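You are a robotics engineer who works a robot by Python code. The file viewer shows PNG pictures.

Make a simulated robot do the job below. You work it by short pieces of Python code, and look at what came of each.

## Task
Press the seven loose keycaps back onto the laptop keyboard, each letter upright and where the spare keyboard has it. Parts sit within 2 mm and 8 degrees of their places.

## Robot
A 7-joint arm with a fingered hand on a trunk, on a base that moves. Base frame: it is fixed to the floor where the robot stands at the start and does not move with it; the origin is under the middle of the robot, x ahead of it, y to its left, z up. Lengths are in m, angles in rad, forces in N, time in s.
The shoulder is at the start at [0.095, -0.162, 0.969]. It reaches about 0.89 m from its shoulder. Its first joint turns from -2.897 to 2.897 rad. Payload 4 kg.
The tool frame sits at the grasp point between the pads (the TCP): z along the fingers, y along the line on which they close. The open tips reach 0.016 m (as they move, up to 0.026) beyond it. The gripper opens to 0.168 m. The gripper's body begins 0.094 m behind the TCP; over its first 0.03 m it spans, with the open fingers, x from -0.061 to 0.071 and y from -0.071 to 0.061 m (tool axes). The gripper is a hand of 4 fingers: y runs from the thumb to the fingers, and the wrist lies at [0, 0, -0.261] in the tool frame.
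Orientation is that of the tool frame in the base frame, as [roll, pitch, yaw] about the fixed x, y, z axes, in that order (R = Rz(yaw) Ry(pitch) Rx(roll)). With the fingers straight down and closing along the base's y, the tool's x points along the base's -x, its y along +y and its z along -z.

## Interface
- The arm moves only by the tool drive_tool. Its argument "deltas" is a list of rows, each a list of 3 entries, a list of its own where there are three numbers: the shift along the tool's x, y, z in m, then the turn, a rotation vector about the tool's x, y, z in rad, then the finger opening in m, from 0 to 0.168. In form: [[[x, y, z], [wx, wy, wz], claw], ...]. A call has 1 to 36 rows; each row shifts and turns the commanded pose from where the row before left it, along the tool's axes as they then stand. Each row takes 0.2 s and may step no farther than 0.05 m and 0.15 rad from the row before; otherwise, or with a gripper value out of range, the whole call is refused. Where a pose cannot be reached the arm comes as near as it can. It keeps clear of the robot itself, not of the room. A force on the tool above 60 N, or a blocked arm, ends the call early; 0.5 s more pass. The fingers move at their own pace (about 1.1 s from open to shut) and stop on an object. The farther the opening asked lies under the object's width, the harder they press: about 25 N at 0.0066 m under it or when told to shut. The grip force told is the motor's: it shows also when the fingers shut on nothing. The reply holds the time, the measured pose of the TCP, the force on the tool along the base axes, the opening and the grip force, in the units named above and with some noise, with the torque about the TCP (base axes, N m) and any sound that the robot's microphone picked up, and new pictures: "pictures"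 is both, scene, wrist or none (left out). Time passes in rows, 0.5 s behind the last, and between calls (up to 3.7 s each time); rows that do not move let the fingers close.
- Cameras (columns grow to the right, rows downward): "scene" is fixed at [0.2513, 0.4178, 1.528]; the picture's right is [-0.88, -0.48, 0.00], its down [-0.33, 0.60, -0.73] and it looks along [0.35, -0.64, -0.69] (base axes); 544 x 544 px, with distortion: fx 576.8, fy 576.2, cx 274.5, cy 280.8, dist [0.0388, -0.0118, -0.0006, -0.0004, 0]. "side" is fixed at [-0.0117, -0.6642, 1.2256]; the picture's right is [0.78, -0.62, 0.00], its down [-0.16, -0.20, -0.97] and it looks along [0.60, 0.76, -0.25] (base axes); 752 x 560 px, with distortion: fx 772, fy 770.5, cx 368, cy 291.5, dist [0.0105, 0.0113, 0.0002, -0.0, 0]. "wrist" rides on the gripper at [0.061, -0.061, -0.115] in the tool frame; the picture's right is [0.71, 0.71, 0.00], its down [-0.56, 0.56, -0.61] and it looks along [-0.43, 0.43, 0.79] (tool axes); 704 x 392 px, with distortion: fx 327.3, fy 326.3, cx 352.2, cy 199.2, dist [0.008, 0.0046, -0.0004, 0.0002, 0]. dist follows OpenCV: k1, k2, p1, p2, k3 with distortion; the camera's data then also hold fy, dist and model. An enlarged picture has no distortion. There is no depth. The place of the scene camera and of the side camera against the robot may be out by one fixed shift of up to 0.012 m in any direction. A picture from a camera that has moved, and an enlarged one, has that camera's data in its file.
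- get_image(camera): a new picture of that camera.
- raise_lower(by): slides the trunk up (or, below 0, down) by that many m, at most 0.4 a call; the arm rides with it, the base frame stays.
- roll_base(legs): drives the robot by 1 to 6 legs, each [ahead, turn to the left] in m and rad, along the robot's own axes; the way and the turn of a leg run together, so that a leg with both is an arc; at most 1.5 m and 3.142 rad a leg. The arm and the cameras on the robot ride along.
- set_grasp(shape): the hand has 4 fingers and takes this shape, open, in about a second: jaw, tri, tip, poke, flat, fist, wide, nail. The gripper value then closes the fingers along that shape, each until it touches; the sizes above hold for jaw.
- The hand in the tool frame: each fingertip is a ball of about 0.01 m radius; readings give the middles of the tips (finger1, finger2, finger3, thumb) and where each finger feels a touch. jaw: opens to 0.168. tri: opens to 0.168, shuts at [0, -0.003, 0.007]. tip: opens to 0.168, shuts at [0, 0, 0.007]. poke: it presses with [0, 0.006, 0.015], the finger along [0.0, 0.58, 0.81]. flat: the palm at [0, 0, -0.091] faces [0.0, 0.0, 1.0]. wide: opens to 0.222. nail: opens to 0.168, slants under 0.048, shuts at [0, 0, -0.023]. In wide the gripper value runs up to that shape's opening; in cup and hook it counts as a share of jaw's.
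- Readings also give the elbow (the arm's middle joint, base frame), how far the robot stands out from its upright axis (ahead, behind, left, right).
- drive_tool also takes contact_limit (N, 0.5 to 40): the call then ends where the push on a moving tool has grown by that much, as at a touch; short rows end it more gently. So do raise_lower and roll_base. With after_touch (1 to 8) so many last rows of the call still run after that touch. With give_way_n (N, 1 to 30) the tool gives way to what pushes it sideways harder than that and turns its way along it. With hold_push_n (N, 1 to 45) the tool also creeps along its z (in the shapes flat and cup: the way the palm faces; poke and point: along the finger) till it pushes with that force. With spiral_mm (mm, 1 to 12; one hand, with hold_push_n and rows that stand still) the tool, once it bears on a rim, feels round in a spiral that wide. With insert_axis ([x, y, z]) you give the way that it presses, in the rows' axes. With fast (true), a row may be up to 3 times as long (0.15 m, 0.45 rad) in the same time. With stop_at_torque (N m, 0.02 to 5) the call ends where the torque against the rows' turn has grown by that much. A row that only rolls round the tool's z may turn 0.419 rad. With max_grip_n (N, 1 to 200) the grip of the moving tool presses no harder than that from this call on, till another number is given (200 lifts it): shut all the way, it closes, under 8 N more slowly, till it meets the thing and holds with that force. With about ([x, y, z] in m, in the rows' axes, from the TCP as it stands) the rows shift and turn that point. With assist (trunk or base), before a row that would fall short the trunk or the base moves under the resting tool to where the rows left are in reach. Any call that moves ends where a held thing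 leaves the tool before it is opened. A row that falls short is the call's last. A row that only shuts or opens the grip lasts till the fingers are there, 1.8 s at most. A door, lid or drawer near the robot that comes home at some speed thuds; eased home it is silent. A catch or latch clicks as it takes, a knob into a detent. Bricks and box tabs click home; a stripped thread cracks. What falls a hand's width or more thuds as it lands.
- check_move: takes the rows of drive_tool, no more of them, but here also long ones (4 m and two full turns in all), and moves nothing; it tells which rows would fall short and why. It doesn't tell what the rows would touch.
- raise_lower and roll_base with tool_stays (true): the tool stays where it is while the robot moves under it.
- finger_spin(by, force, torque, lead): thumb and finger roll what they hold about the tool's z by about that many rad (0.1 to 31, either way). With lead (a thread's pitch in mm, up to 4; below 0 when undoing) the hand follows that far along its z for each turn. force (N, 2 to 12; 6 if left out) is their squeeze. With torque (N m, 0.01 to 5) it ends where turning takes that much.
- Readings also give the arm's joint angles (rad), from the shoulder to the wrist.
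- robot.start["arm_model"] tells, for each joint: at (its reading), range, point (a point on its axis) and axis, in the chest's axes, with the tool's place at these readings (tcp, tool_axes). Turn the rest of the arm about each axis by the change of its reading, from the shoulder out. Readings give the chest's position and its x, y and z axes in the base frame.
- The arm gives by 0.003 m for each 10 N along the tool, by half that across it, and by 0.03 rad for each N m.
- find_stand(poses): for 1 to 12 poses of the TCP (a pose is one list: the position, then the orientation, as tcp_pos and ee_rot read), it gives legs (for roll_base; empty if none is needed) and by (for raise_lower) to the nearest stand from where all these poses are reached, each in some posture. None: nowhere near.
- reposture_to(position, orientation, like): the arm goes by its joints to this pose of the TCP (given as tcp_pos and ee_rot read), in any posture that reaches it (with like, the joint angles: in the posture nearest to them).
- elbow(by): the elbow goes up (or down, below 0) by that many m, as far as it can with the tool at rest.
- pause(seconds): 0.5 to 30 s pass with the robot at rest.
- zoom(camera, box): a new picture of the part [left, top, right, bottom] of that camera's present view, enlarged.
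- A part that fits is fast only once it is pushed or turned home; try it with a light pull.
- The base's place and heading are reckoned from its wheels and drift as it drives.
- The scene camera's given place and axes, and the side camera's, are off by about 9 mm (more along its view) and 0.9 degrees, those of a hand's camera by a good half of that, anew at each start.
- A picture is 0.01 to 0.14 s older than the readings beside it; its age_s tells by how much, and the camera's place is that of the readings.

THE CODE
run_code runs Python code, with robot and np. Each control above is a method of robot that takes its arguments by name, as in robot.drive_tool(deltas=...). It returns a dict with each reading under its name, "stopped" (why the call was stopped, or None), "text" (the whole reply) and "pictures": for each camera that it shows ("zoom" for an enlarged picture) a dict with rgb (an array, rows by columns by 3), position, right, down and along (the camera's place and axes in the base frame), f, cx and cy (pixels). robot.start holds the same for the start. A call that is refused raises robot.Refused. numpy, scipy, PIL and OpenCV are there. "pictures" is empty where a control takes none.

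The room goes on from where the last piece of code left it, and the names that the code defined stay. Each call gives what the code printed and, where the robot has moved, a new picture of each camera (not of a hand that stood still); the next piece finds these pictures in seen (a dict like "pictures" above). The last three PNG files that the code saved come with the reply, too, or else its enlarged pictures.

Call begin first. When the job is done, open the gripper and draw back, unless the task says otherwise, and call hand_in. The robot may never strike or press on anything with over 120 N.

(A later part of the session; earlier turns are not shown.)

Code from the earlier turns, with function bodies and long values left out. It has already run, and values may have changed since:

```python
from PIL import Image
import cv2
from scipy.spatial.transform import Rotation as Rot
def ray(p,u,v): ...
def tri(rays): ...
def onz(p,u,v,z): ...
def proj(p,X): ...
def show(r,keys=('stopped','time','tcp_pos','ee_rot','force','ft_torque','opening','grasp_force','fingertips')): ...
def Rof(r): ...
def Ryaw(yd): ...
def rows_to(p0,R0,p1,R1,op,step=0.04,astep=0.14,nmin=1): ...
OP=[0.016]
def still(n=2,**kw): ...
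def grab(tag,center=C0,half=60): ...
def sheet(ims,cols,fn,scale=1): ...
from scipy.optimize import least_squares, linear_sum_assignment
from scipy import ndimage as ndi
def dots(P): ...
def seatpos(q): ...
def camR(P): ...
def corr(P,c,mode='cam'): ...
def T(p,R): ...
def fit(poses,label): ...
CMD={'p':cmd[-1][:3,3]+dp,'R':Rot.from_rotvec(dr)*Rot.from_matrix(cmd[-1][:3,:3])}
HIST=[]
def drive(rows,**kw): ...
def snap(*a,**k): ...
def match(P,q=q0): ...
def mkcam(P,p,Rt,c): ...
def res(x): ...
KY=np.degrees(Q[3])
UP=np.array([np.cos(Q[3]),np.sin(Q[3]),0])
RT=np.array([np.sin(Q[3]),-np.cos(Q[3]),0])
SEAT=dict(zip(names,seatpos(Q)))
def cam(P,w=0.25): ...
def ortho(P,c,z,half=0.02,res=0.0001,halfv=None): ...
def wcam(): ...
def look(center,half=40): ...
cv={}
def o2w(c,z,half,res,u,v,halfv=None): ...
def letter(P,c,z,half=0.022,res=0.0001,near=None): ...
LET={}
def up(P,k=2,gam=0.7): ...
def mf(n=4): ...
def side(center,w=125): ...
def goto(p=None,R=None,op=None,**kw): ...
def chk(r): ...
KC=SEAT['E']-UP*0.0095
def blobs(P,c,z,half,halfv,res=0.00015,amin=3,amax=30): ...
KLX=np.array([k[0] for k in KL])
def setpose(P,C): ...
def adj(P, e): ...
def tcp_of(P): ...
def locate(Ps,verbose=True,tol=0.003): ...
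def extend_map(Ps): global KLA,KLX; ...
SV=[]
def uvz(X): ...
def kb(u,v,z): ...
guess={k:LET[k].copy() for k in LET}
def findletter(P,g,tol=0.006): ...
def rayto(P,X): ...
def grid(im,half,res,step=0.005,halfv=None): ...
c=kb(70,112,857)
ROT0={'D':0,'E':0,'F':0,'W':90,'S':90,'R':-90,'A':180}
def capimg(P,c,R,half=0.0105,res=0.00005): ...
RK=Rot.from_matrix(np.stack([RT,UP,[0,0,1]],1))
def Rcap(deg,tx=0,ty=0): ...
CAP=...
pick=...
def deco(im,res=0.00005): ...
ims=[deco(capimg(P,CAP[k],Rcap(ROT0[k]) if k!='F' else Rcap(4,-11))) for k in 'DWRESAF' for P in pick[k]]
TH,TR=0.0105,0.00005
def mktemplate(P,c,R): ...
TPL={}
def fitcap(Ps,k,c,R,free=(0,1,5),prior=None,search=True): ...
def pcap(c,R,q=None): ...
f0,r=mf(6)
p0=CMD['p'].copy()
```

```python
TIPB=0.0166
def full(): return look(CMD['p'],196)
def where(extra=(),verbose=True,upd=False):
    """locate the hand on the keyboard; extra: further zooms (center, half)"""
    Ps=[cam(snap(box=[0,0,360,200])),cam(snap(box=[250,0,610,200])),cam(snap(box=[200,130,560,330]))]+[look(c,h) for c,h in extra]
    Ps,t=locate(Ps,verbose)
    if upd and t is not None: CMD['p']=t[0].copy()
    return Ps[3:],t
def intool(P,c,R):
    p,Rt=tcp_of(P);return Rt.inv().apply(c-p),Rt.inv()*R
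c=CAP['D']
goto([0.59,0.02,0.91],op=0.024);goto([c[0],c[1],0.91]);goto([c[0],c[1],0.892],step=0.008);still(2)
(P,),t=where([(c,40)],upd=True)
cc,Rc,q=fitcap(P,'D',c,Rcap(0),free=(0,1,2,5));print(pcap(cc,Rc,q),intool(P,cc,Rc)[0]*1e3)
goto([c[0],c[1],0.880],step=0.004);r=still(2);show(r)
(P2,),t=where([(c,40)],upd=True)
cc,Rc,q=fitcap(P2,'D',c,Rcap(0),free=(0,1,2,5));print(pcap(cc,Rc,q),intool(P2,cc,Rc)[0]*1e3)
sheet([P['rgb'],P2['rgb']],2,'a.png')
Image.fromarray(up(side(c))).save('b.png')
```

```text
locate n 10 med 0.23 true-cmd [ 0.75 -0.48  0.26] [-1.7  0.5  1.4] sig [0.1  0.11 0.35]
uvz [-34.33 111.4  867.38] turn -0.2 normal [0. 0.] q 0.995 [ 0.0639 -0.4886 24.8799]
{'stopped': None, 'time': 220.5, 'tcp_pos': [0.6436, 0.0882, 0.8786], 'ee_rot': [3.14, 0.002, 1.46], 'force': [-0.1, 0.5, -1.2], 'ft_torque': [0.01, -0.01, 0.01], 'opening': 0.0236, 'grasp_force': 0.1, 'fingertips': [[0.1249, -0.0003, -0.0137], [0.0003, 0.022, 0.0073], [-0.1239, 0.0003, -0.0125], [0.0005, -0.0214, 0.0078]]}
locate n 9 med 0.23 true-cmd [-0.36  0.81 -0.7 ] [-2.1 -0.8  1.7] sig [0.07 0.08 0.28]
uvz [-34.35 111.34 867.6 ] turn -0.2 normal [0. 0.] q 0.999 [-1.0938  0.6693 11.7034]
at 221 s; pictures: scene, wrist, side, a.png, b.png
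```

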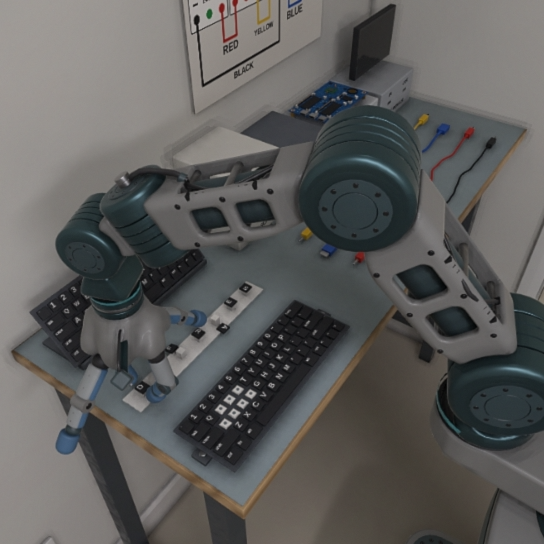

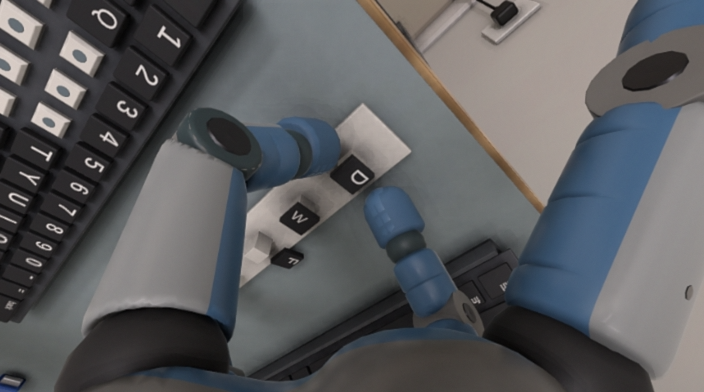

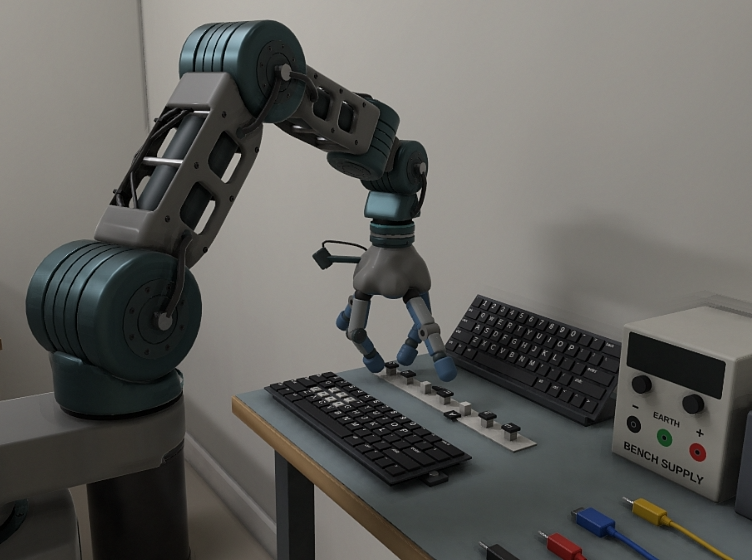

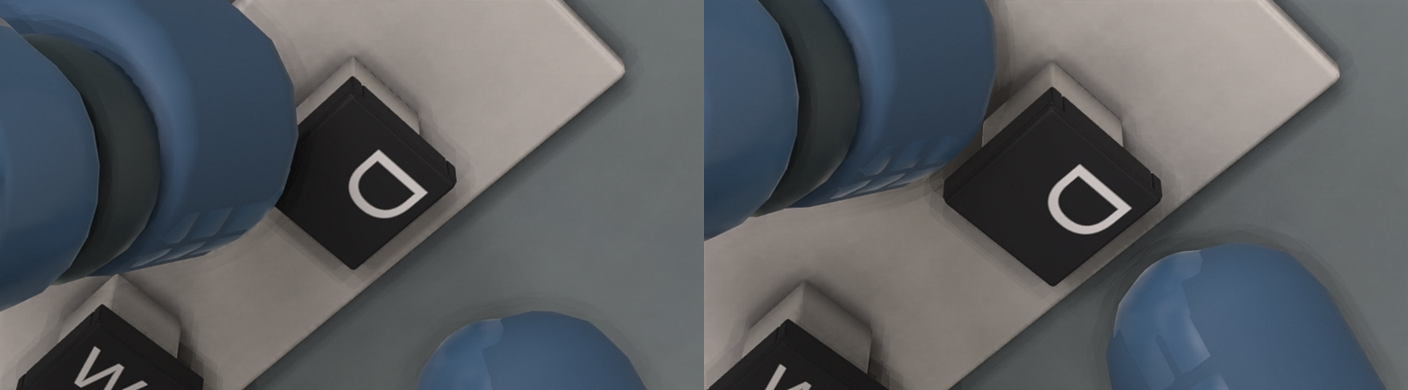

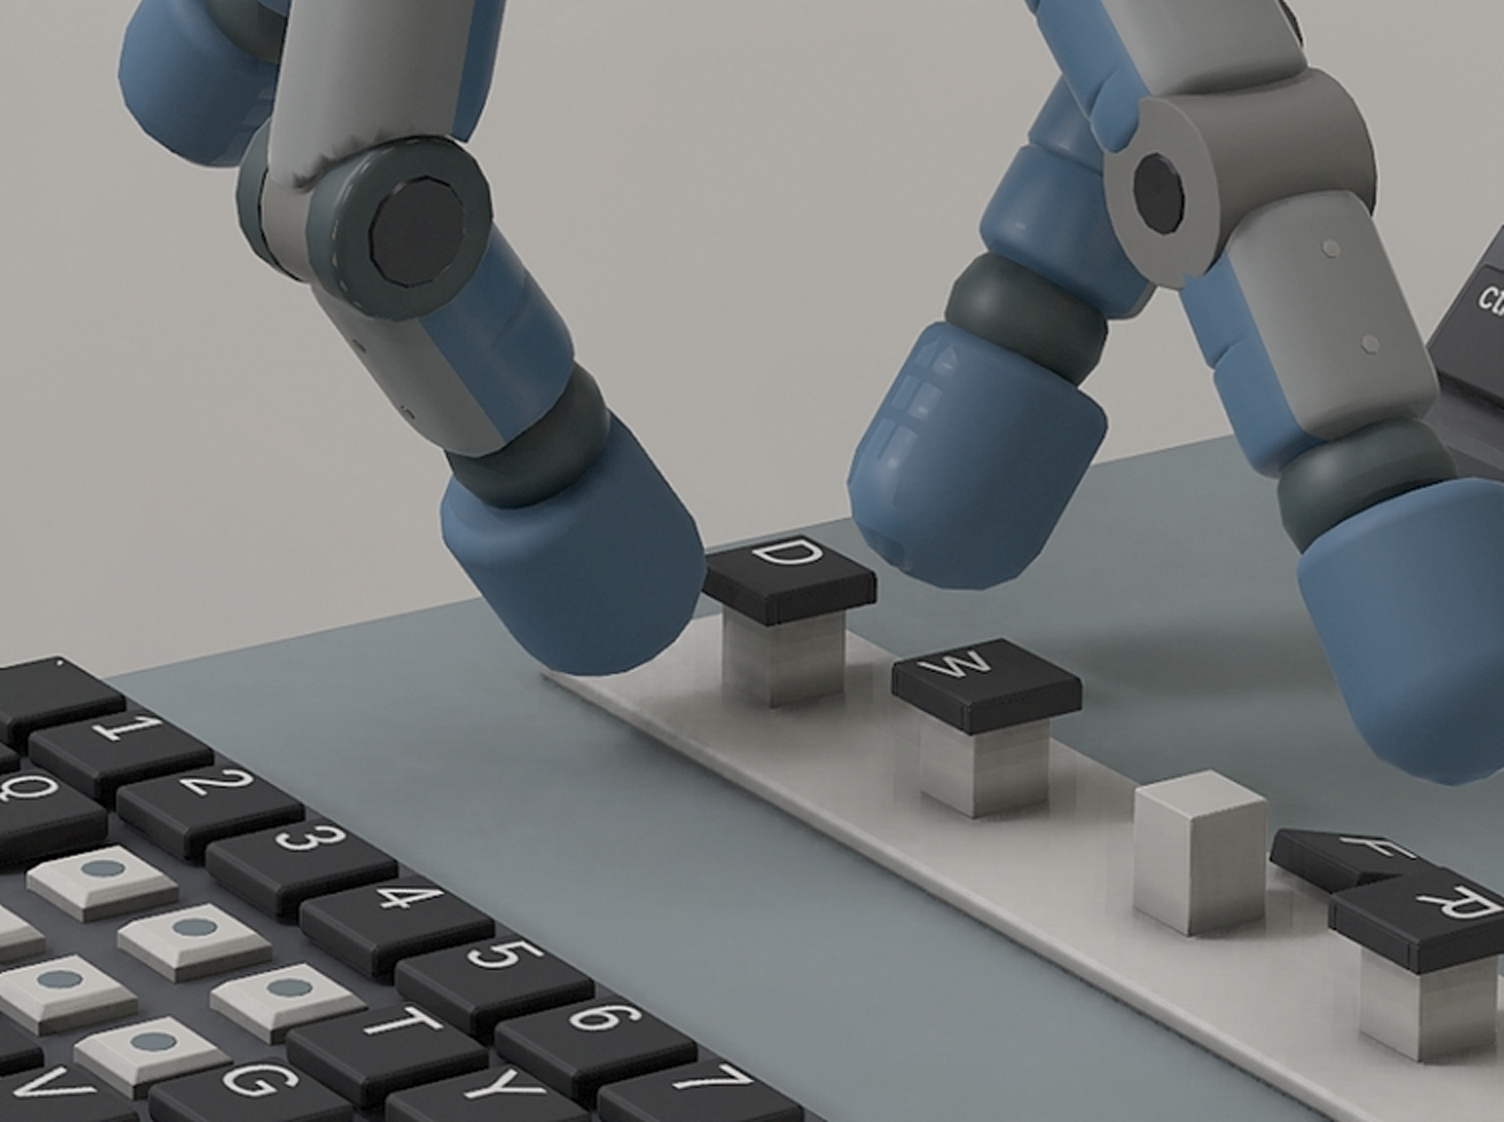

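```python
def state(k,c,R,free=(0,1,2,3,4,5),loc=True,half=36,upd=False,search=True):
    if loc: (P,),t=where([(c,half)],verbose=False,upd=upd)
    else: P=look(c,half)
    cc,Rc,q=fitcap(P,k,c,R,free=free,search=search);ct,Rt=intool(P,cc,Rc)
    print(k,pcap(cc,Rc,q),'| in tool',(ct*1e3).round(2),'tcp',uvz(tcp_of(P)[0]).round(2))
    return P,cc,Rc,ct,Rt,q
def shift_tool(d,op=None,n=1,**kw):
    return drive([[(np.array(d)/n).tolist(),[0,0,0],OP[0] if op is None else op]]*n,**kw)
shift_tool([-0.0011,0.0005,-0.0006]);still(2)
P0,cc,Rc,ct,Rt,q=state('D',c,Rcap(0),free=(0,1,2,5))
r=drive([[[0,0,0],[0,0,0],0.0]]*3,max_grip_n=4);r=still(3);print(r['text'])
P1,cc,Rc,ct,Rt,q=state('D',c,Rcap(0))
r=shift_tool([0,0,-0.0018],n=2);r=still(3);show(r);print(r.get('touch'))
P2,cc,Rc,ct,Rt,q=state('D',cc,Rc)
sheet([P1['rgb'],P2['rgb']],2,'a.png')
Image.fromarray(up(side(c))).save('b.png')
```

```text
D uvz [-34.29 111.36 867.46] turn -0.2 normal [0. 0.] q 0.998 | in tool [-0.16 -0.2  12.63] tcp [-34.48 111.55 880.09]
time: 224.3
tcp_pos: [0.645, 0.0865, 0.8815]
ee_rot: [3.138, 0.005, 1.461]
force: [-0.6, -0.9, 3.2]
mean force: [0.03, 0.13, 3.45]
ft_torque: [0.01, -0.03, 0.02]
opening: 0.0067
grasp_force: 4.5
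shape: tip
fingertips: [[0.1071, 0.0, 0.0005], [-0.0001, 0.0092, 0.0037], [-0.1065, 0.0001, 0.0001], [0.0003, -0.0082, 0.0053]]
touch: [-, [0.0005, 0.0061, 0.0109], -, [0.0002, -0.0051, 0.0112]]
joint angles: [0.15, -0.414, 0.553, 1.532, 0.009, 1.054, 0.367]
elbow: [0.3865, 0.0203, 1.2519]
joints allow a turn about the tool's z of: [2.793, -3.491]
trunk travel left (down, up): [-0.532, 0.058]
robot x, y, heading: [0.0009, 0.001, -0.003]
stands out: [0.709, 0.255, 0.267, 0.267]
chest position: [0.0007, 0.0002, 1.0475]
chest axes: [[1.0, 0.0, 0.0002], [0.0, 1.0, 0.0], [-0.0002, 0.0, 1.0]]
D uvz [-34.46 111.41 867.12] turn -0.6 normal [4.9 0.2] q 0.393 | in tool [-0.03 -0.28 14.42] tcp [-34.52 111.68 881.54]
{'stopped': None, 'time': 226.0, 'tcp_pos': [0.6445, 0.0861, 0.8842], 'ee_rot': [3.138, 0.005, 1.461], 'force': [-1.6, -0.5, 5.6], 'ft_torque': [0.02, 0.06, -0.01], 'opening': 0.0, 'grasp_force': 3.4, 'fingertips': [[0.1182, -0.0002, -0.007], [-0.0003, 0.0084, 0.0075], [-0.1191, -0.0002, -0.0076], [0.0, -0.0074, 0.0069]]}
None
D uvz [-32.97 101.22 867.12] turn 22.1 normal [ 3.4 -0.6] q 0.095 | in tool [-1.45 -9.94 16.81] tcp [-34.47 111.14 883.94]
at 226 s; pictures: scene, wrist, side, a.png, b.png
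```

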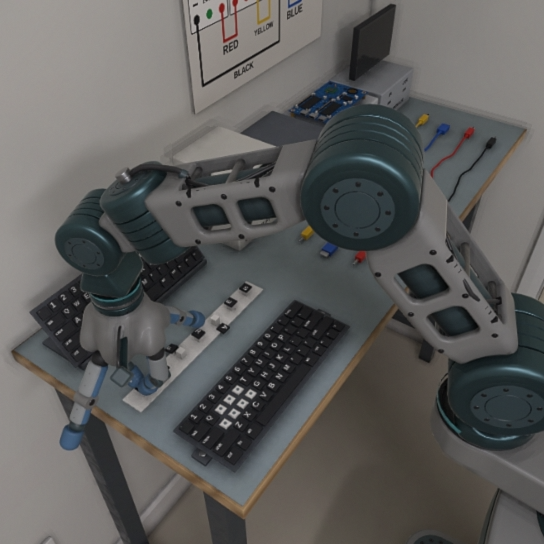

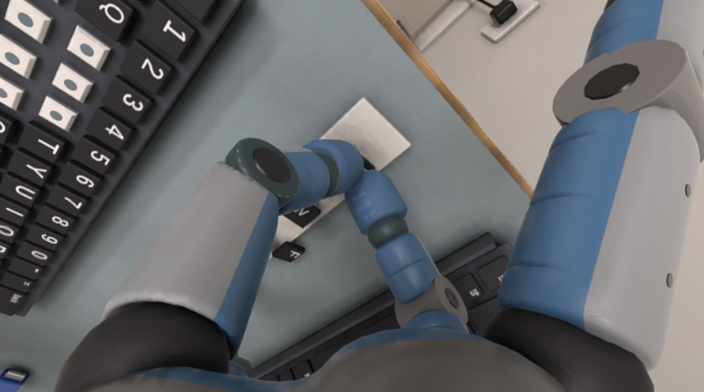

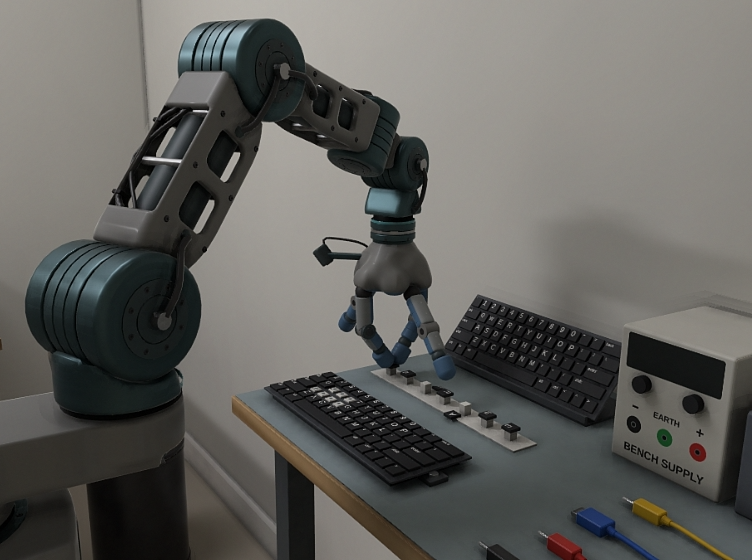

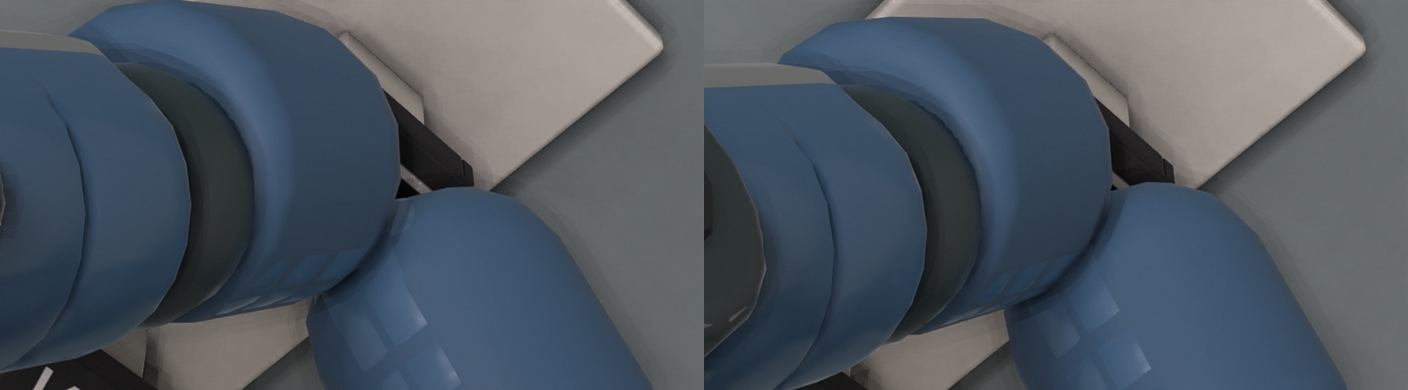

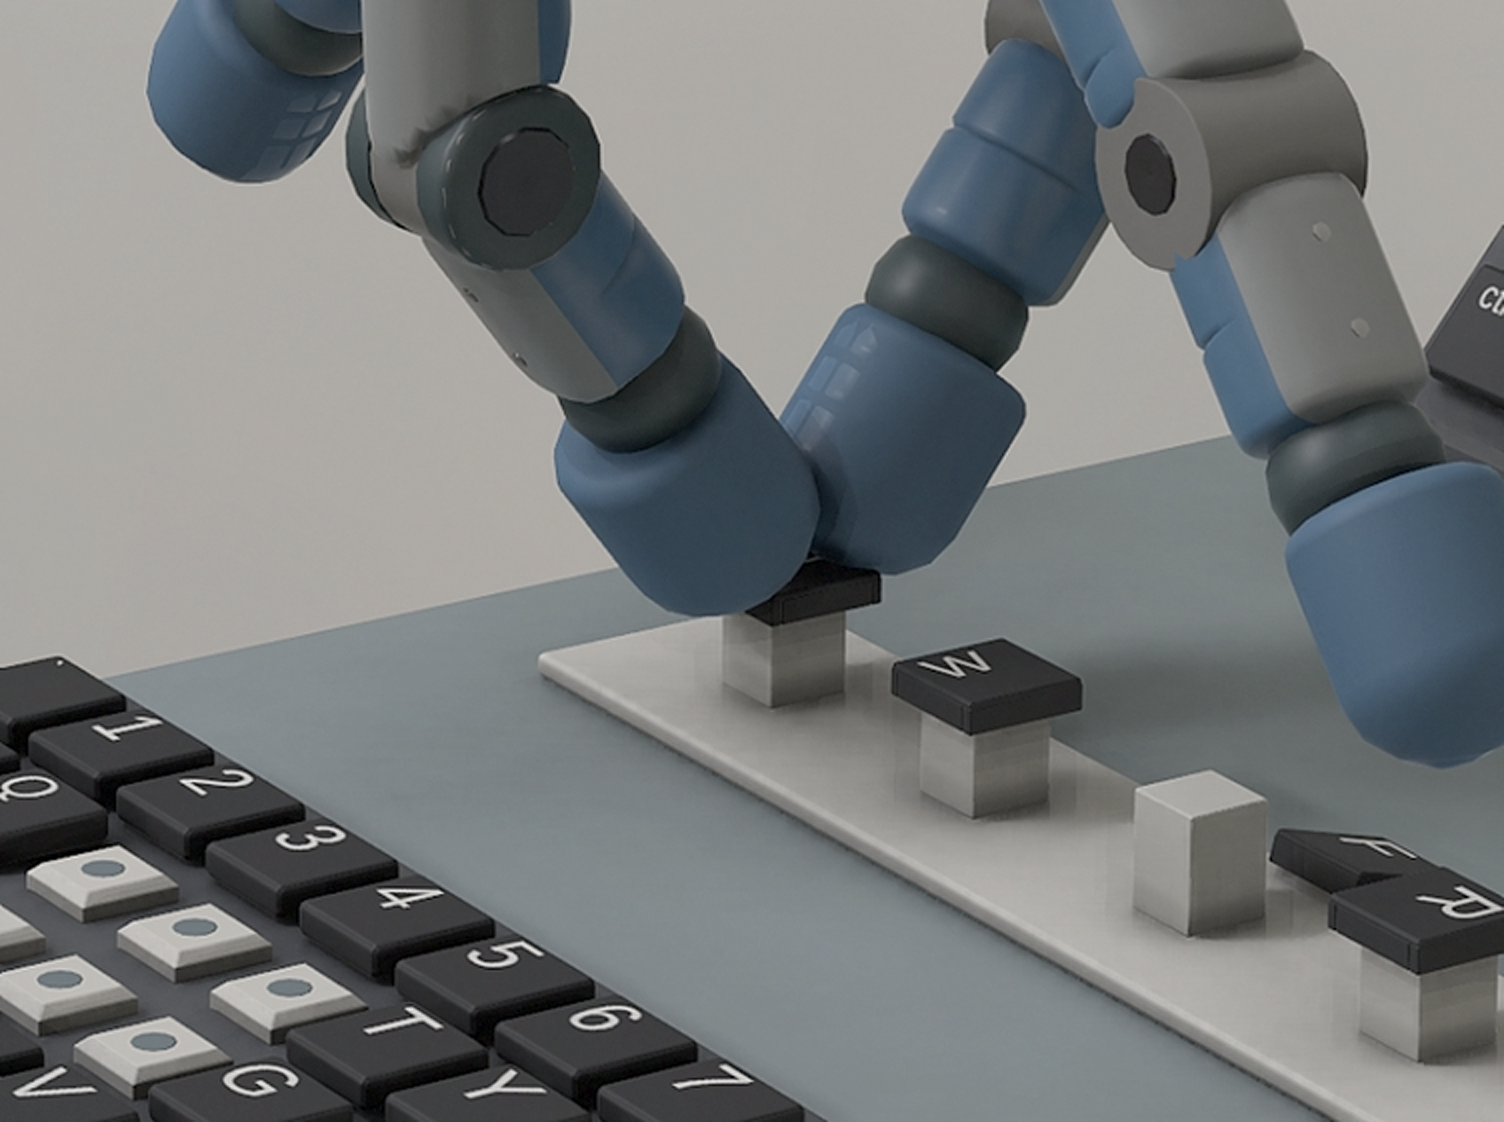

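```python
r=shift_tool([0,0,-0.008],n=4);r=still(2);show(r)
r=drive([[[0,0,0],[0,0,0],0.024]]*3);r=still(2);show(r)
P0,cc,Rc,ct,Rt,q=state('D',c,Rcap(0),upd=True)
Image.fromarray(up(side(c))).save('b.png')
```

```text
{'stopped': None, 'time': 227.5, 'tcp_pos': [0.6438, 0.0856, 0.8881], 'ee_rot': [3.14, 0.005, 1.461], 'force': [0.3, -0.9, -0.7], 'ft_torque': [0.0, 0.02, 0.0], 'opening': 0.0, 'grasp_force': 4.3, 'fingertips': [[0.1063, -0.0002, 0.0002], [0.0, 0.0091, 0.0075], [-0.1065, -0.001, -0.0003], [-0.0005, -0.0059, 0.0074]]}
{'stopped': None, 'time': 229.4, 'tcp_pos': [0.6455, 0.0876, 0.8899], 'ee_rot': [3.14, 0.005, 1.461], 'force': [-0.1, 0.7, 0.0], 'ft_torque': [-0.02, 0.02, 0.02], 'opening': 0.0249, 'grasp_force': 0.0, 'fingertips': [[0.1244, -0.0001, -0.012], [-0.0006, 0.0218, 0.0068], [-0.1236, -0.0007, -0.0139], [0.0005, -0.0208, 0.006]]}
D uvz [-33.61 111.7  867.29] turn -0.1 normal [ 0.1 -0.2] q 0.996 | in tool [-0.55  0.55 22.54] tcp [-34.21 111.14 889.82]
at 229 s; pictures: scene, wrist, side, b.png
```

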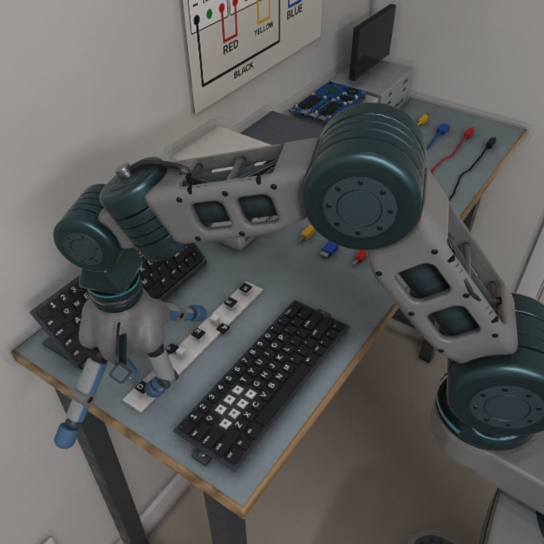

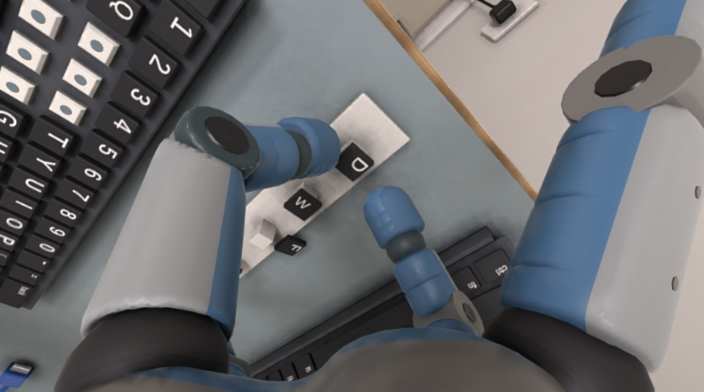

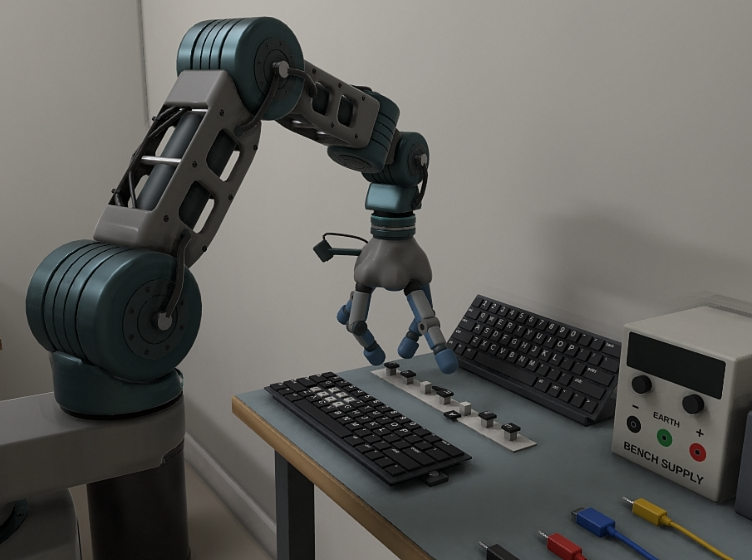

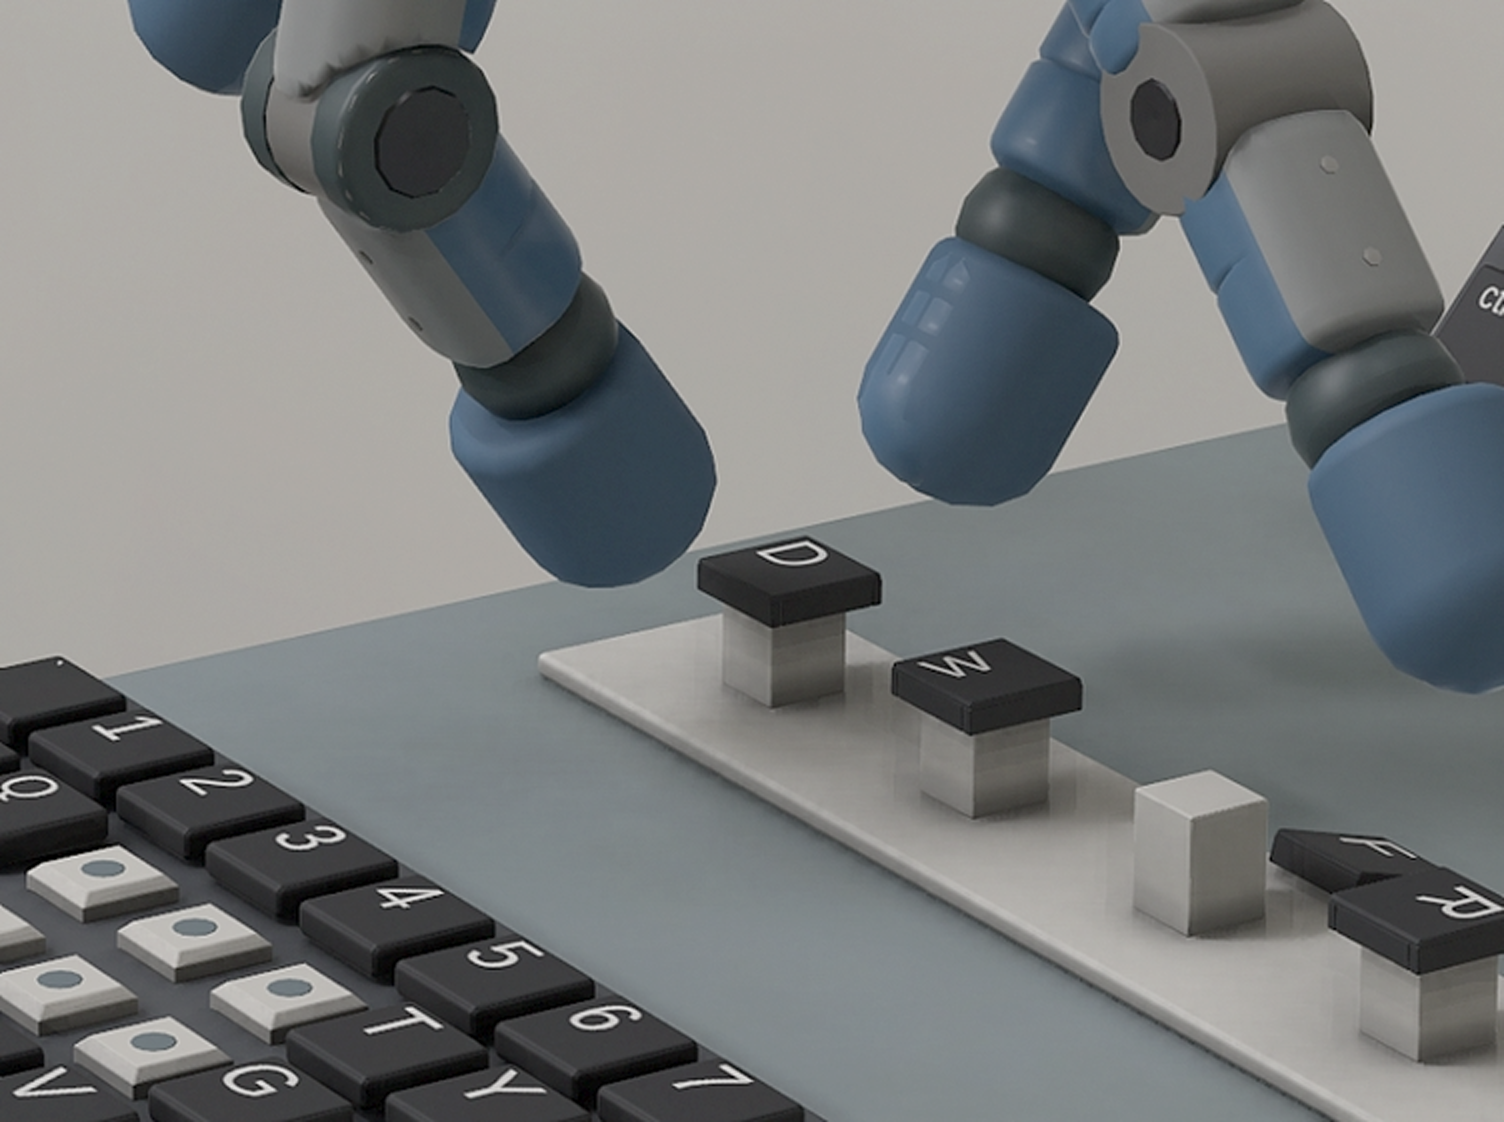

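```python
def align(k,c,R,zt,tol=0.0004,n=3,zfix=None,loc=True):
    for i in range(n):
        P,cc,Rc,ct,Rt,q=state(k,c,R,free=(0,1,2,5),upd=True,loc=loc)
        assert q>0.9
        d=ct-np.array([0,0,zt])
        if np.abs(d).max()<tol:break
        shift_tool(d,n=max(1,int(np.ceil(np.linalg.norm(d)/0.004))));still(2)
    return P,cc,Rc,ct
def grip(op,F=None,n=2):
    kw={} if F is None else {'max_grip_n':F}
    drive([[[0,0,0],[0,0,0],op]]*n,**kw);r=still(4)
    print('op',op,'->',r['opening'],'gf',r['grasp_force'],'F',r['mean force'],'tips',r['fingertips'][1],r['fingertips'][3],'idle',r['fingertips'][0],'touch',r.get('touch'));return r
P,cc,Rc,ct=align('D',c,Rcap(0),0.011)
ims=[];sims=[]
for op in(0.018,0.0145,0.011):
    grip(op,2)
    P,cc,Rc,ct,Rt,q=state('D',cc,Rc,search=False);ims.append(P['rgb']);sims.append(side(c,63)['rgb'])
r=shift_tool([0,0,-0.0018],n=2);grip(0.011)
P,cc,Rc,ct,Rt,q=state('D',cc,Rc,search=False);ims.append(P['rgb']);sims.append(side(c,63)['rgb'])
sheet(ims,2,'a.png');sheet(sims,2,'b.png')
```

```text
D uvz [-33.64 111.6  867.36] turn -0.2 normal [0. 0.] q 0.996 | in tool [-0.49  0.49 22.39] tcp [-34.19 111.1  889.74]
D uvz [-33.68 111.59 867.55] turn -0.2 normal [0. 0.] q 0.999 | in tool [ 0.43  0.06 10.85] tcp [-33.27 111.53 878.4 ]
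D uvz [-33.68 111.61 867.53] turn -0.2 normal [0. 0.] q 0.999 | in tool [ 0.46 -0.01 10.9 ] tcp [-33.23 111.61 878.43]
op 0.018 -> 0.0179 gf 0.1 F [-0.03, -0.18, 0.02] tips [-0.0003, 0.019, 0.0069] [0.0002, -0.0185, 0.0067] idle [0.1237, 0.0003, -0.0128] touch None
D uvz [-33.58 111.69 867.32] turn -0.1 normal [-0.  -0.3] q 0.996 | in tool [-0.29 -0.74 10.95] tcp [-33.89 112.42 878.27]
op 0.0145 -> 0.0173 gf 2.4 F [-0.08, -0.14, 0.09] tips [-0.0002, 0.016, 0.0064] [-0.0009, -0.0153, 0.0056] idle [0.1191, 0.0003, -0.0077] touch None
D uvz [-33.61 112.25 867.4 ] turn -0.3 normal [-0. -0.] q 0.994 | in tool [-0.27 -0.18 10.94] tcp [-33.9  112.42 878.34]
op 0.011 -> 0.0139 gf 2.1 F [-0.01, -0.14, 0.86] tips [0.0, 0.0143, 0.007] [-0.0009, -0.0153, 0.0056] idle [0.1141, -0.0001, -0.0062] touch [None, [0.0005, 0.0064, 0.0103], None, [-0.0003, -0.0085, 0.0102]]
D uvz [-33.55 111.7  867.27] turn -0.5 normal [-0.2  0.4] q 0.989 | in tool [-0.29 -0.67 11.23] tcp [-33.87 112.36 878.5 ]
op 0.011 -> 0.0124 gf 1.8 F [-0.06, -0.24, 0.28] tips [0.0, 0.0143, 0.007] [-0.0001, -0.0153, 0.0065] idle [0.1141, -0.0001, -0.0062] touch [None, [0.0002, 0.0078, 0.0122], None, [-0.0003, -0.0078, 0.0112]]
D uvz [-33.57 112.24 867.61] turn -0.5 normal [-0.2  4.8] q 0.978 | in tool [-0.3  -0.09 12.43] tcp [-33.9  112.32 880.04]
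at 241 s; pictures: scene, wrist, side, a.png, b.png
```

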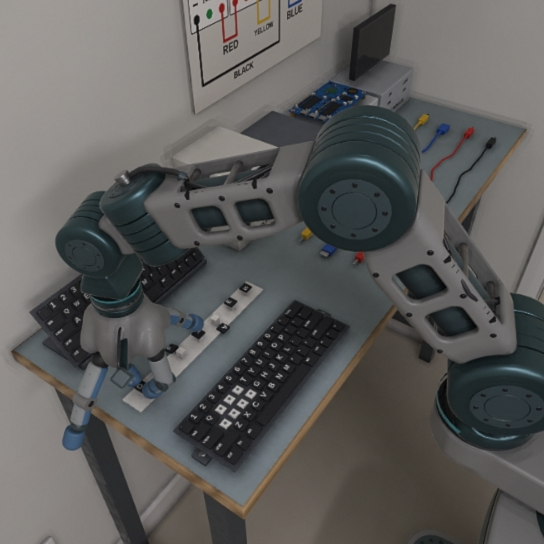

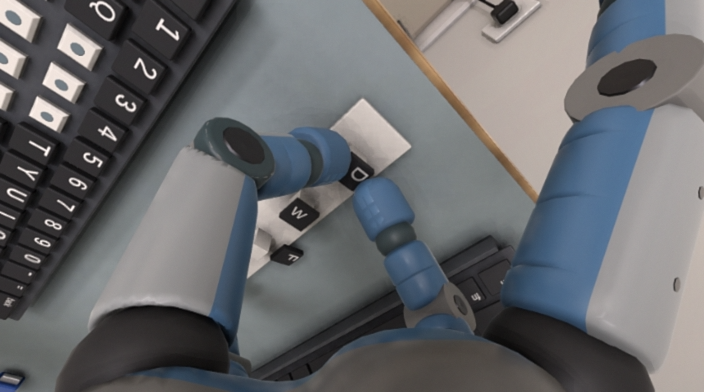

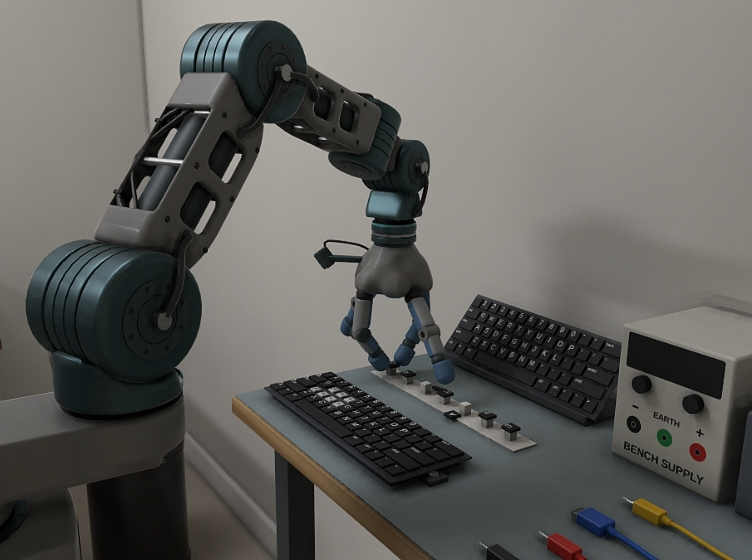

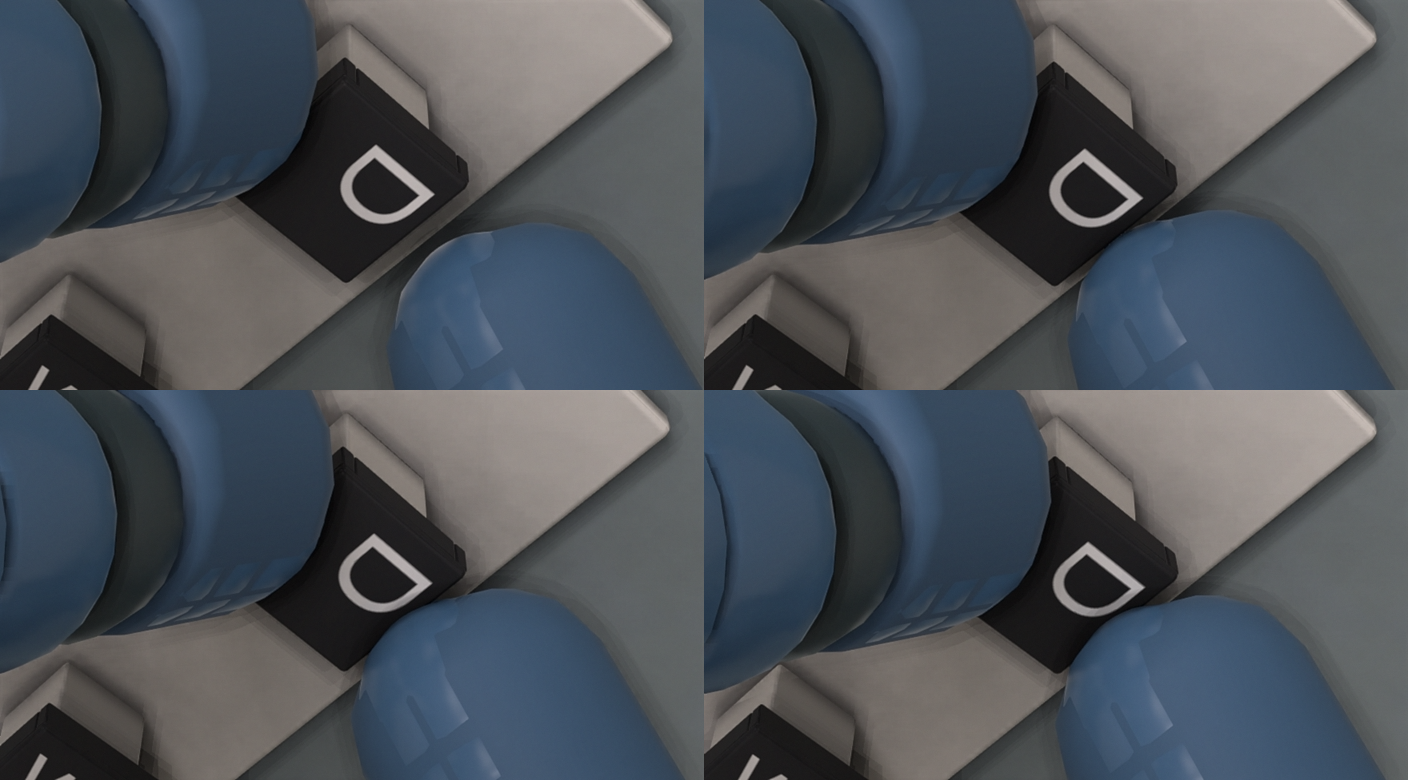

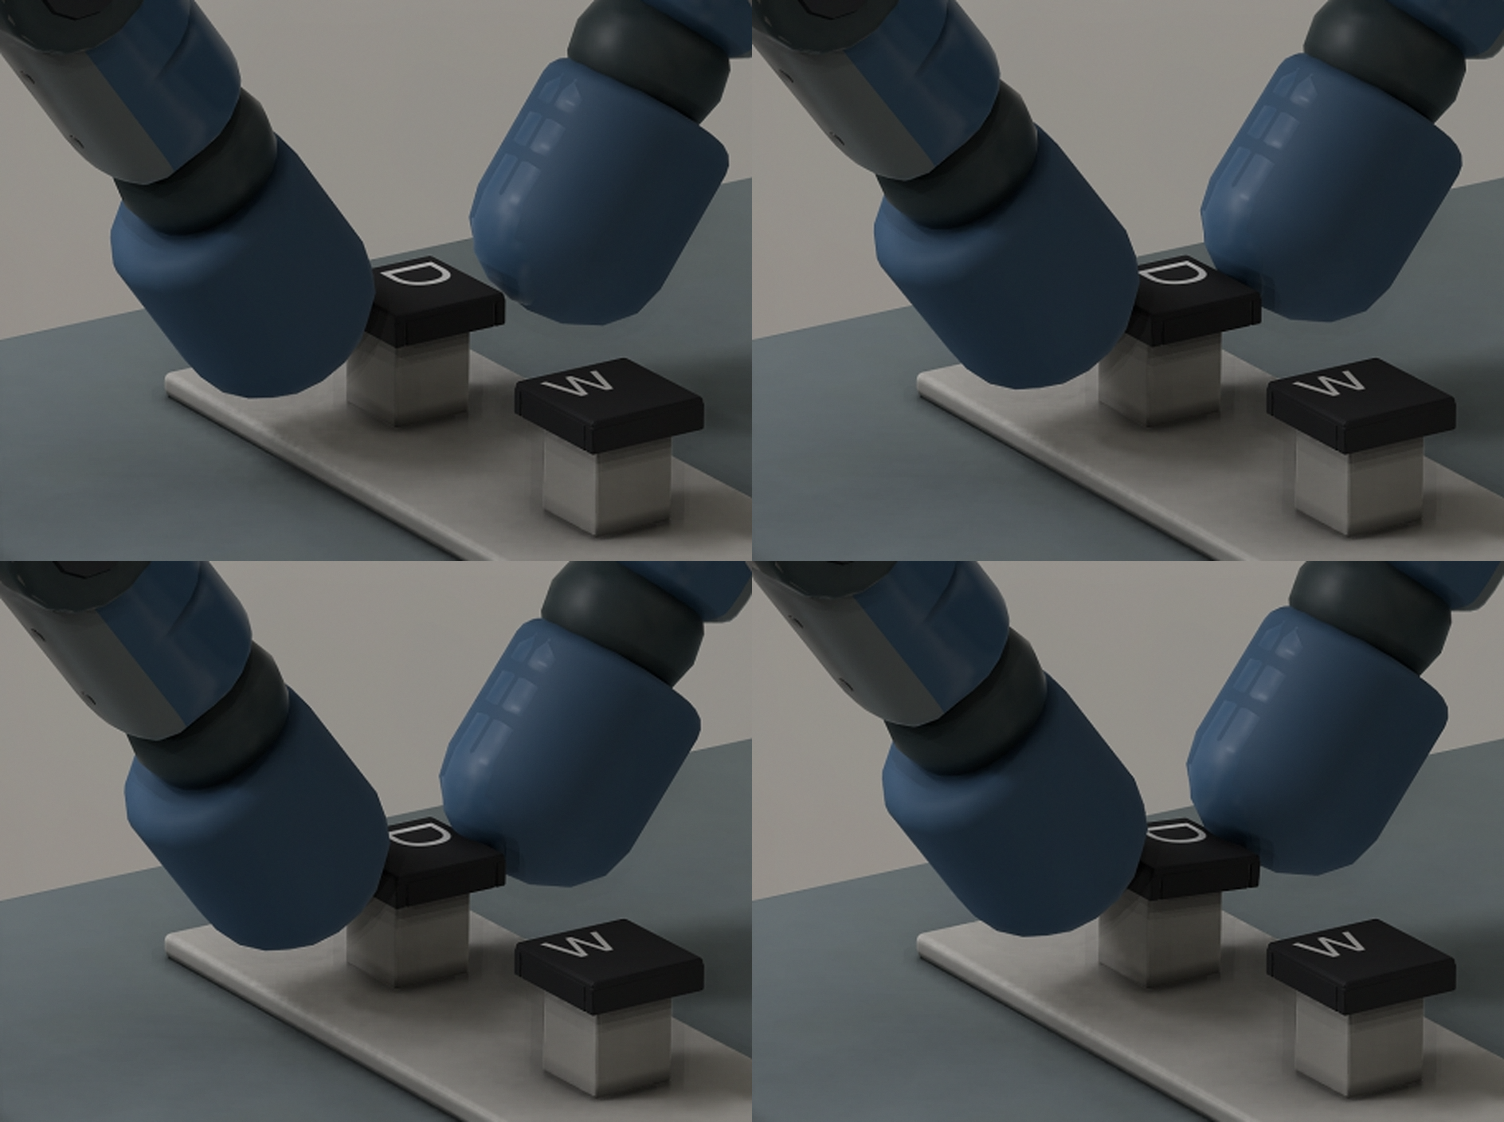

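```python
ims=[];sims=[]
r=robot.pause(seconds=3);print(r['force'],r.get('mean force'),r['opening'],r['grasp_force'])
P,cc,Rc,ct,Rt,q=state('D',cc,Rc,search=False);ims.append(P['rgb']);sims.append(side(c,63)['rgb'])
r=shift_tool([0,0,-0.0012],n=2);grip(0.011)
P,cc,Rc,ct,Rt,q=state('D',cc,Rc,search=False);ims.append(P['rgb']);sims.append(side(c,63)['rgb'])
sheet(ims,2,'a.png');sheet(sims,2,'b.png')
```

```text
[-0.4, 0.2, 0.8] [-0.14, -0.06, 0.63] 0.0123 2.2
D uvz [-33.53 112.39 867.59] turn -0.4 normal [-0.3  5.4] q 0.974 | in tool [-0.35  0.16 12.54] tcp [-33.92 112.21 880.13]
op 0.011 -> 0.0116 gf 2.0 F [-0.05, -0.34, 0.24] tips [0.0003, 0.0129, 0.0054] [-0.0004, -0.0137, 0.0061] idle [0.1141, -0.0001, -0.0062] touch [None, [0.0004, 0.0086, 0.013], None, [-0.0006, -0.0066, 0.0106]]
D uvz [-33.63 112.83 867.94] turn -0.3 normal [-0.   8.4] q 0.949 | in tool [-0.32  0.58 13.27] tcp [-33.98 112.24 881.21]
at 246 s; pictures: scene, wrist, side, a.png, b.png
```

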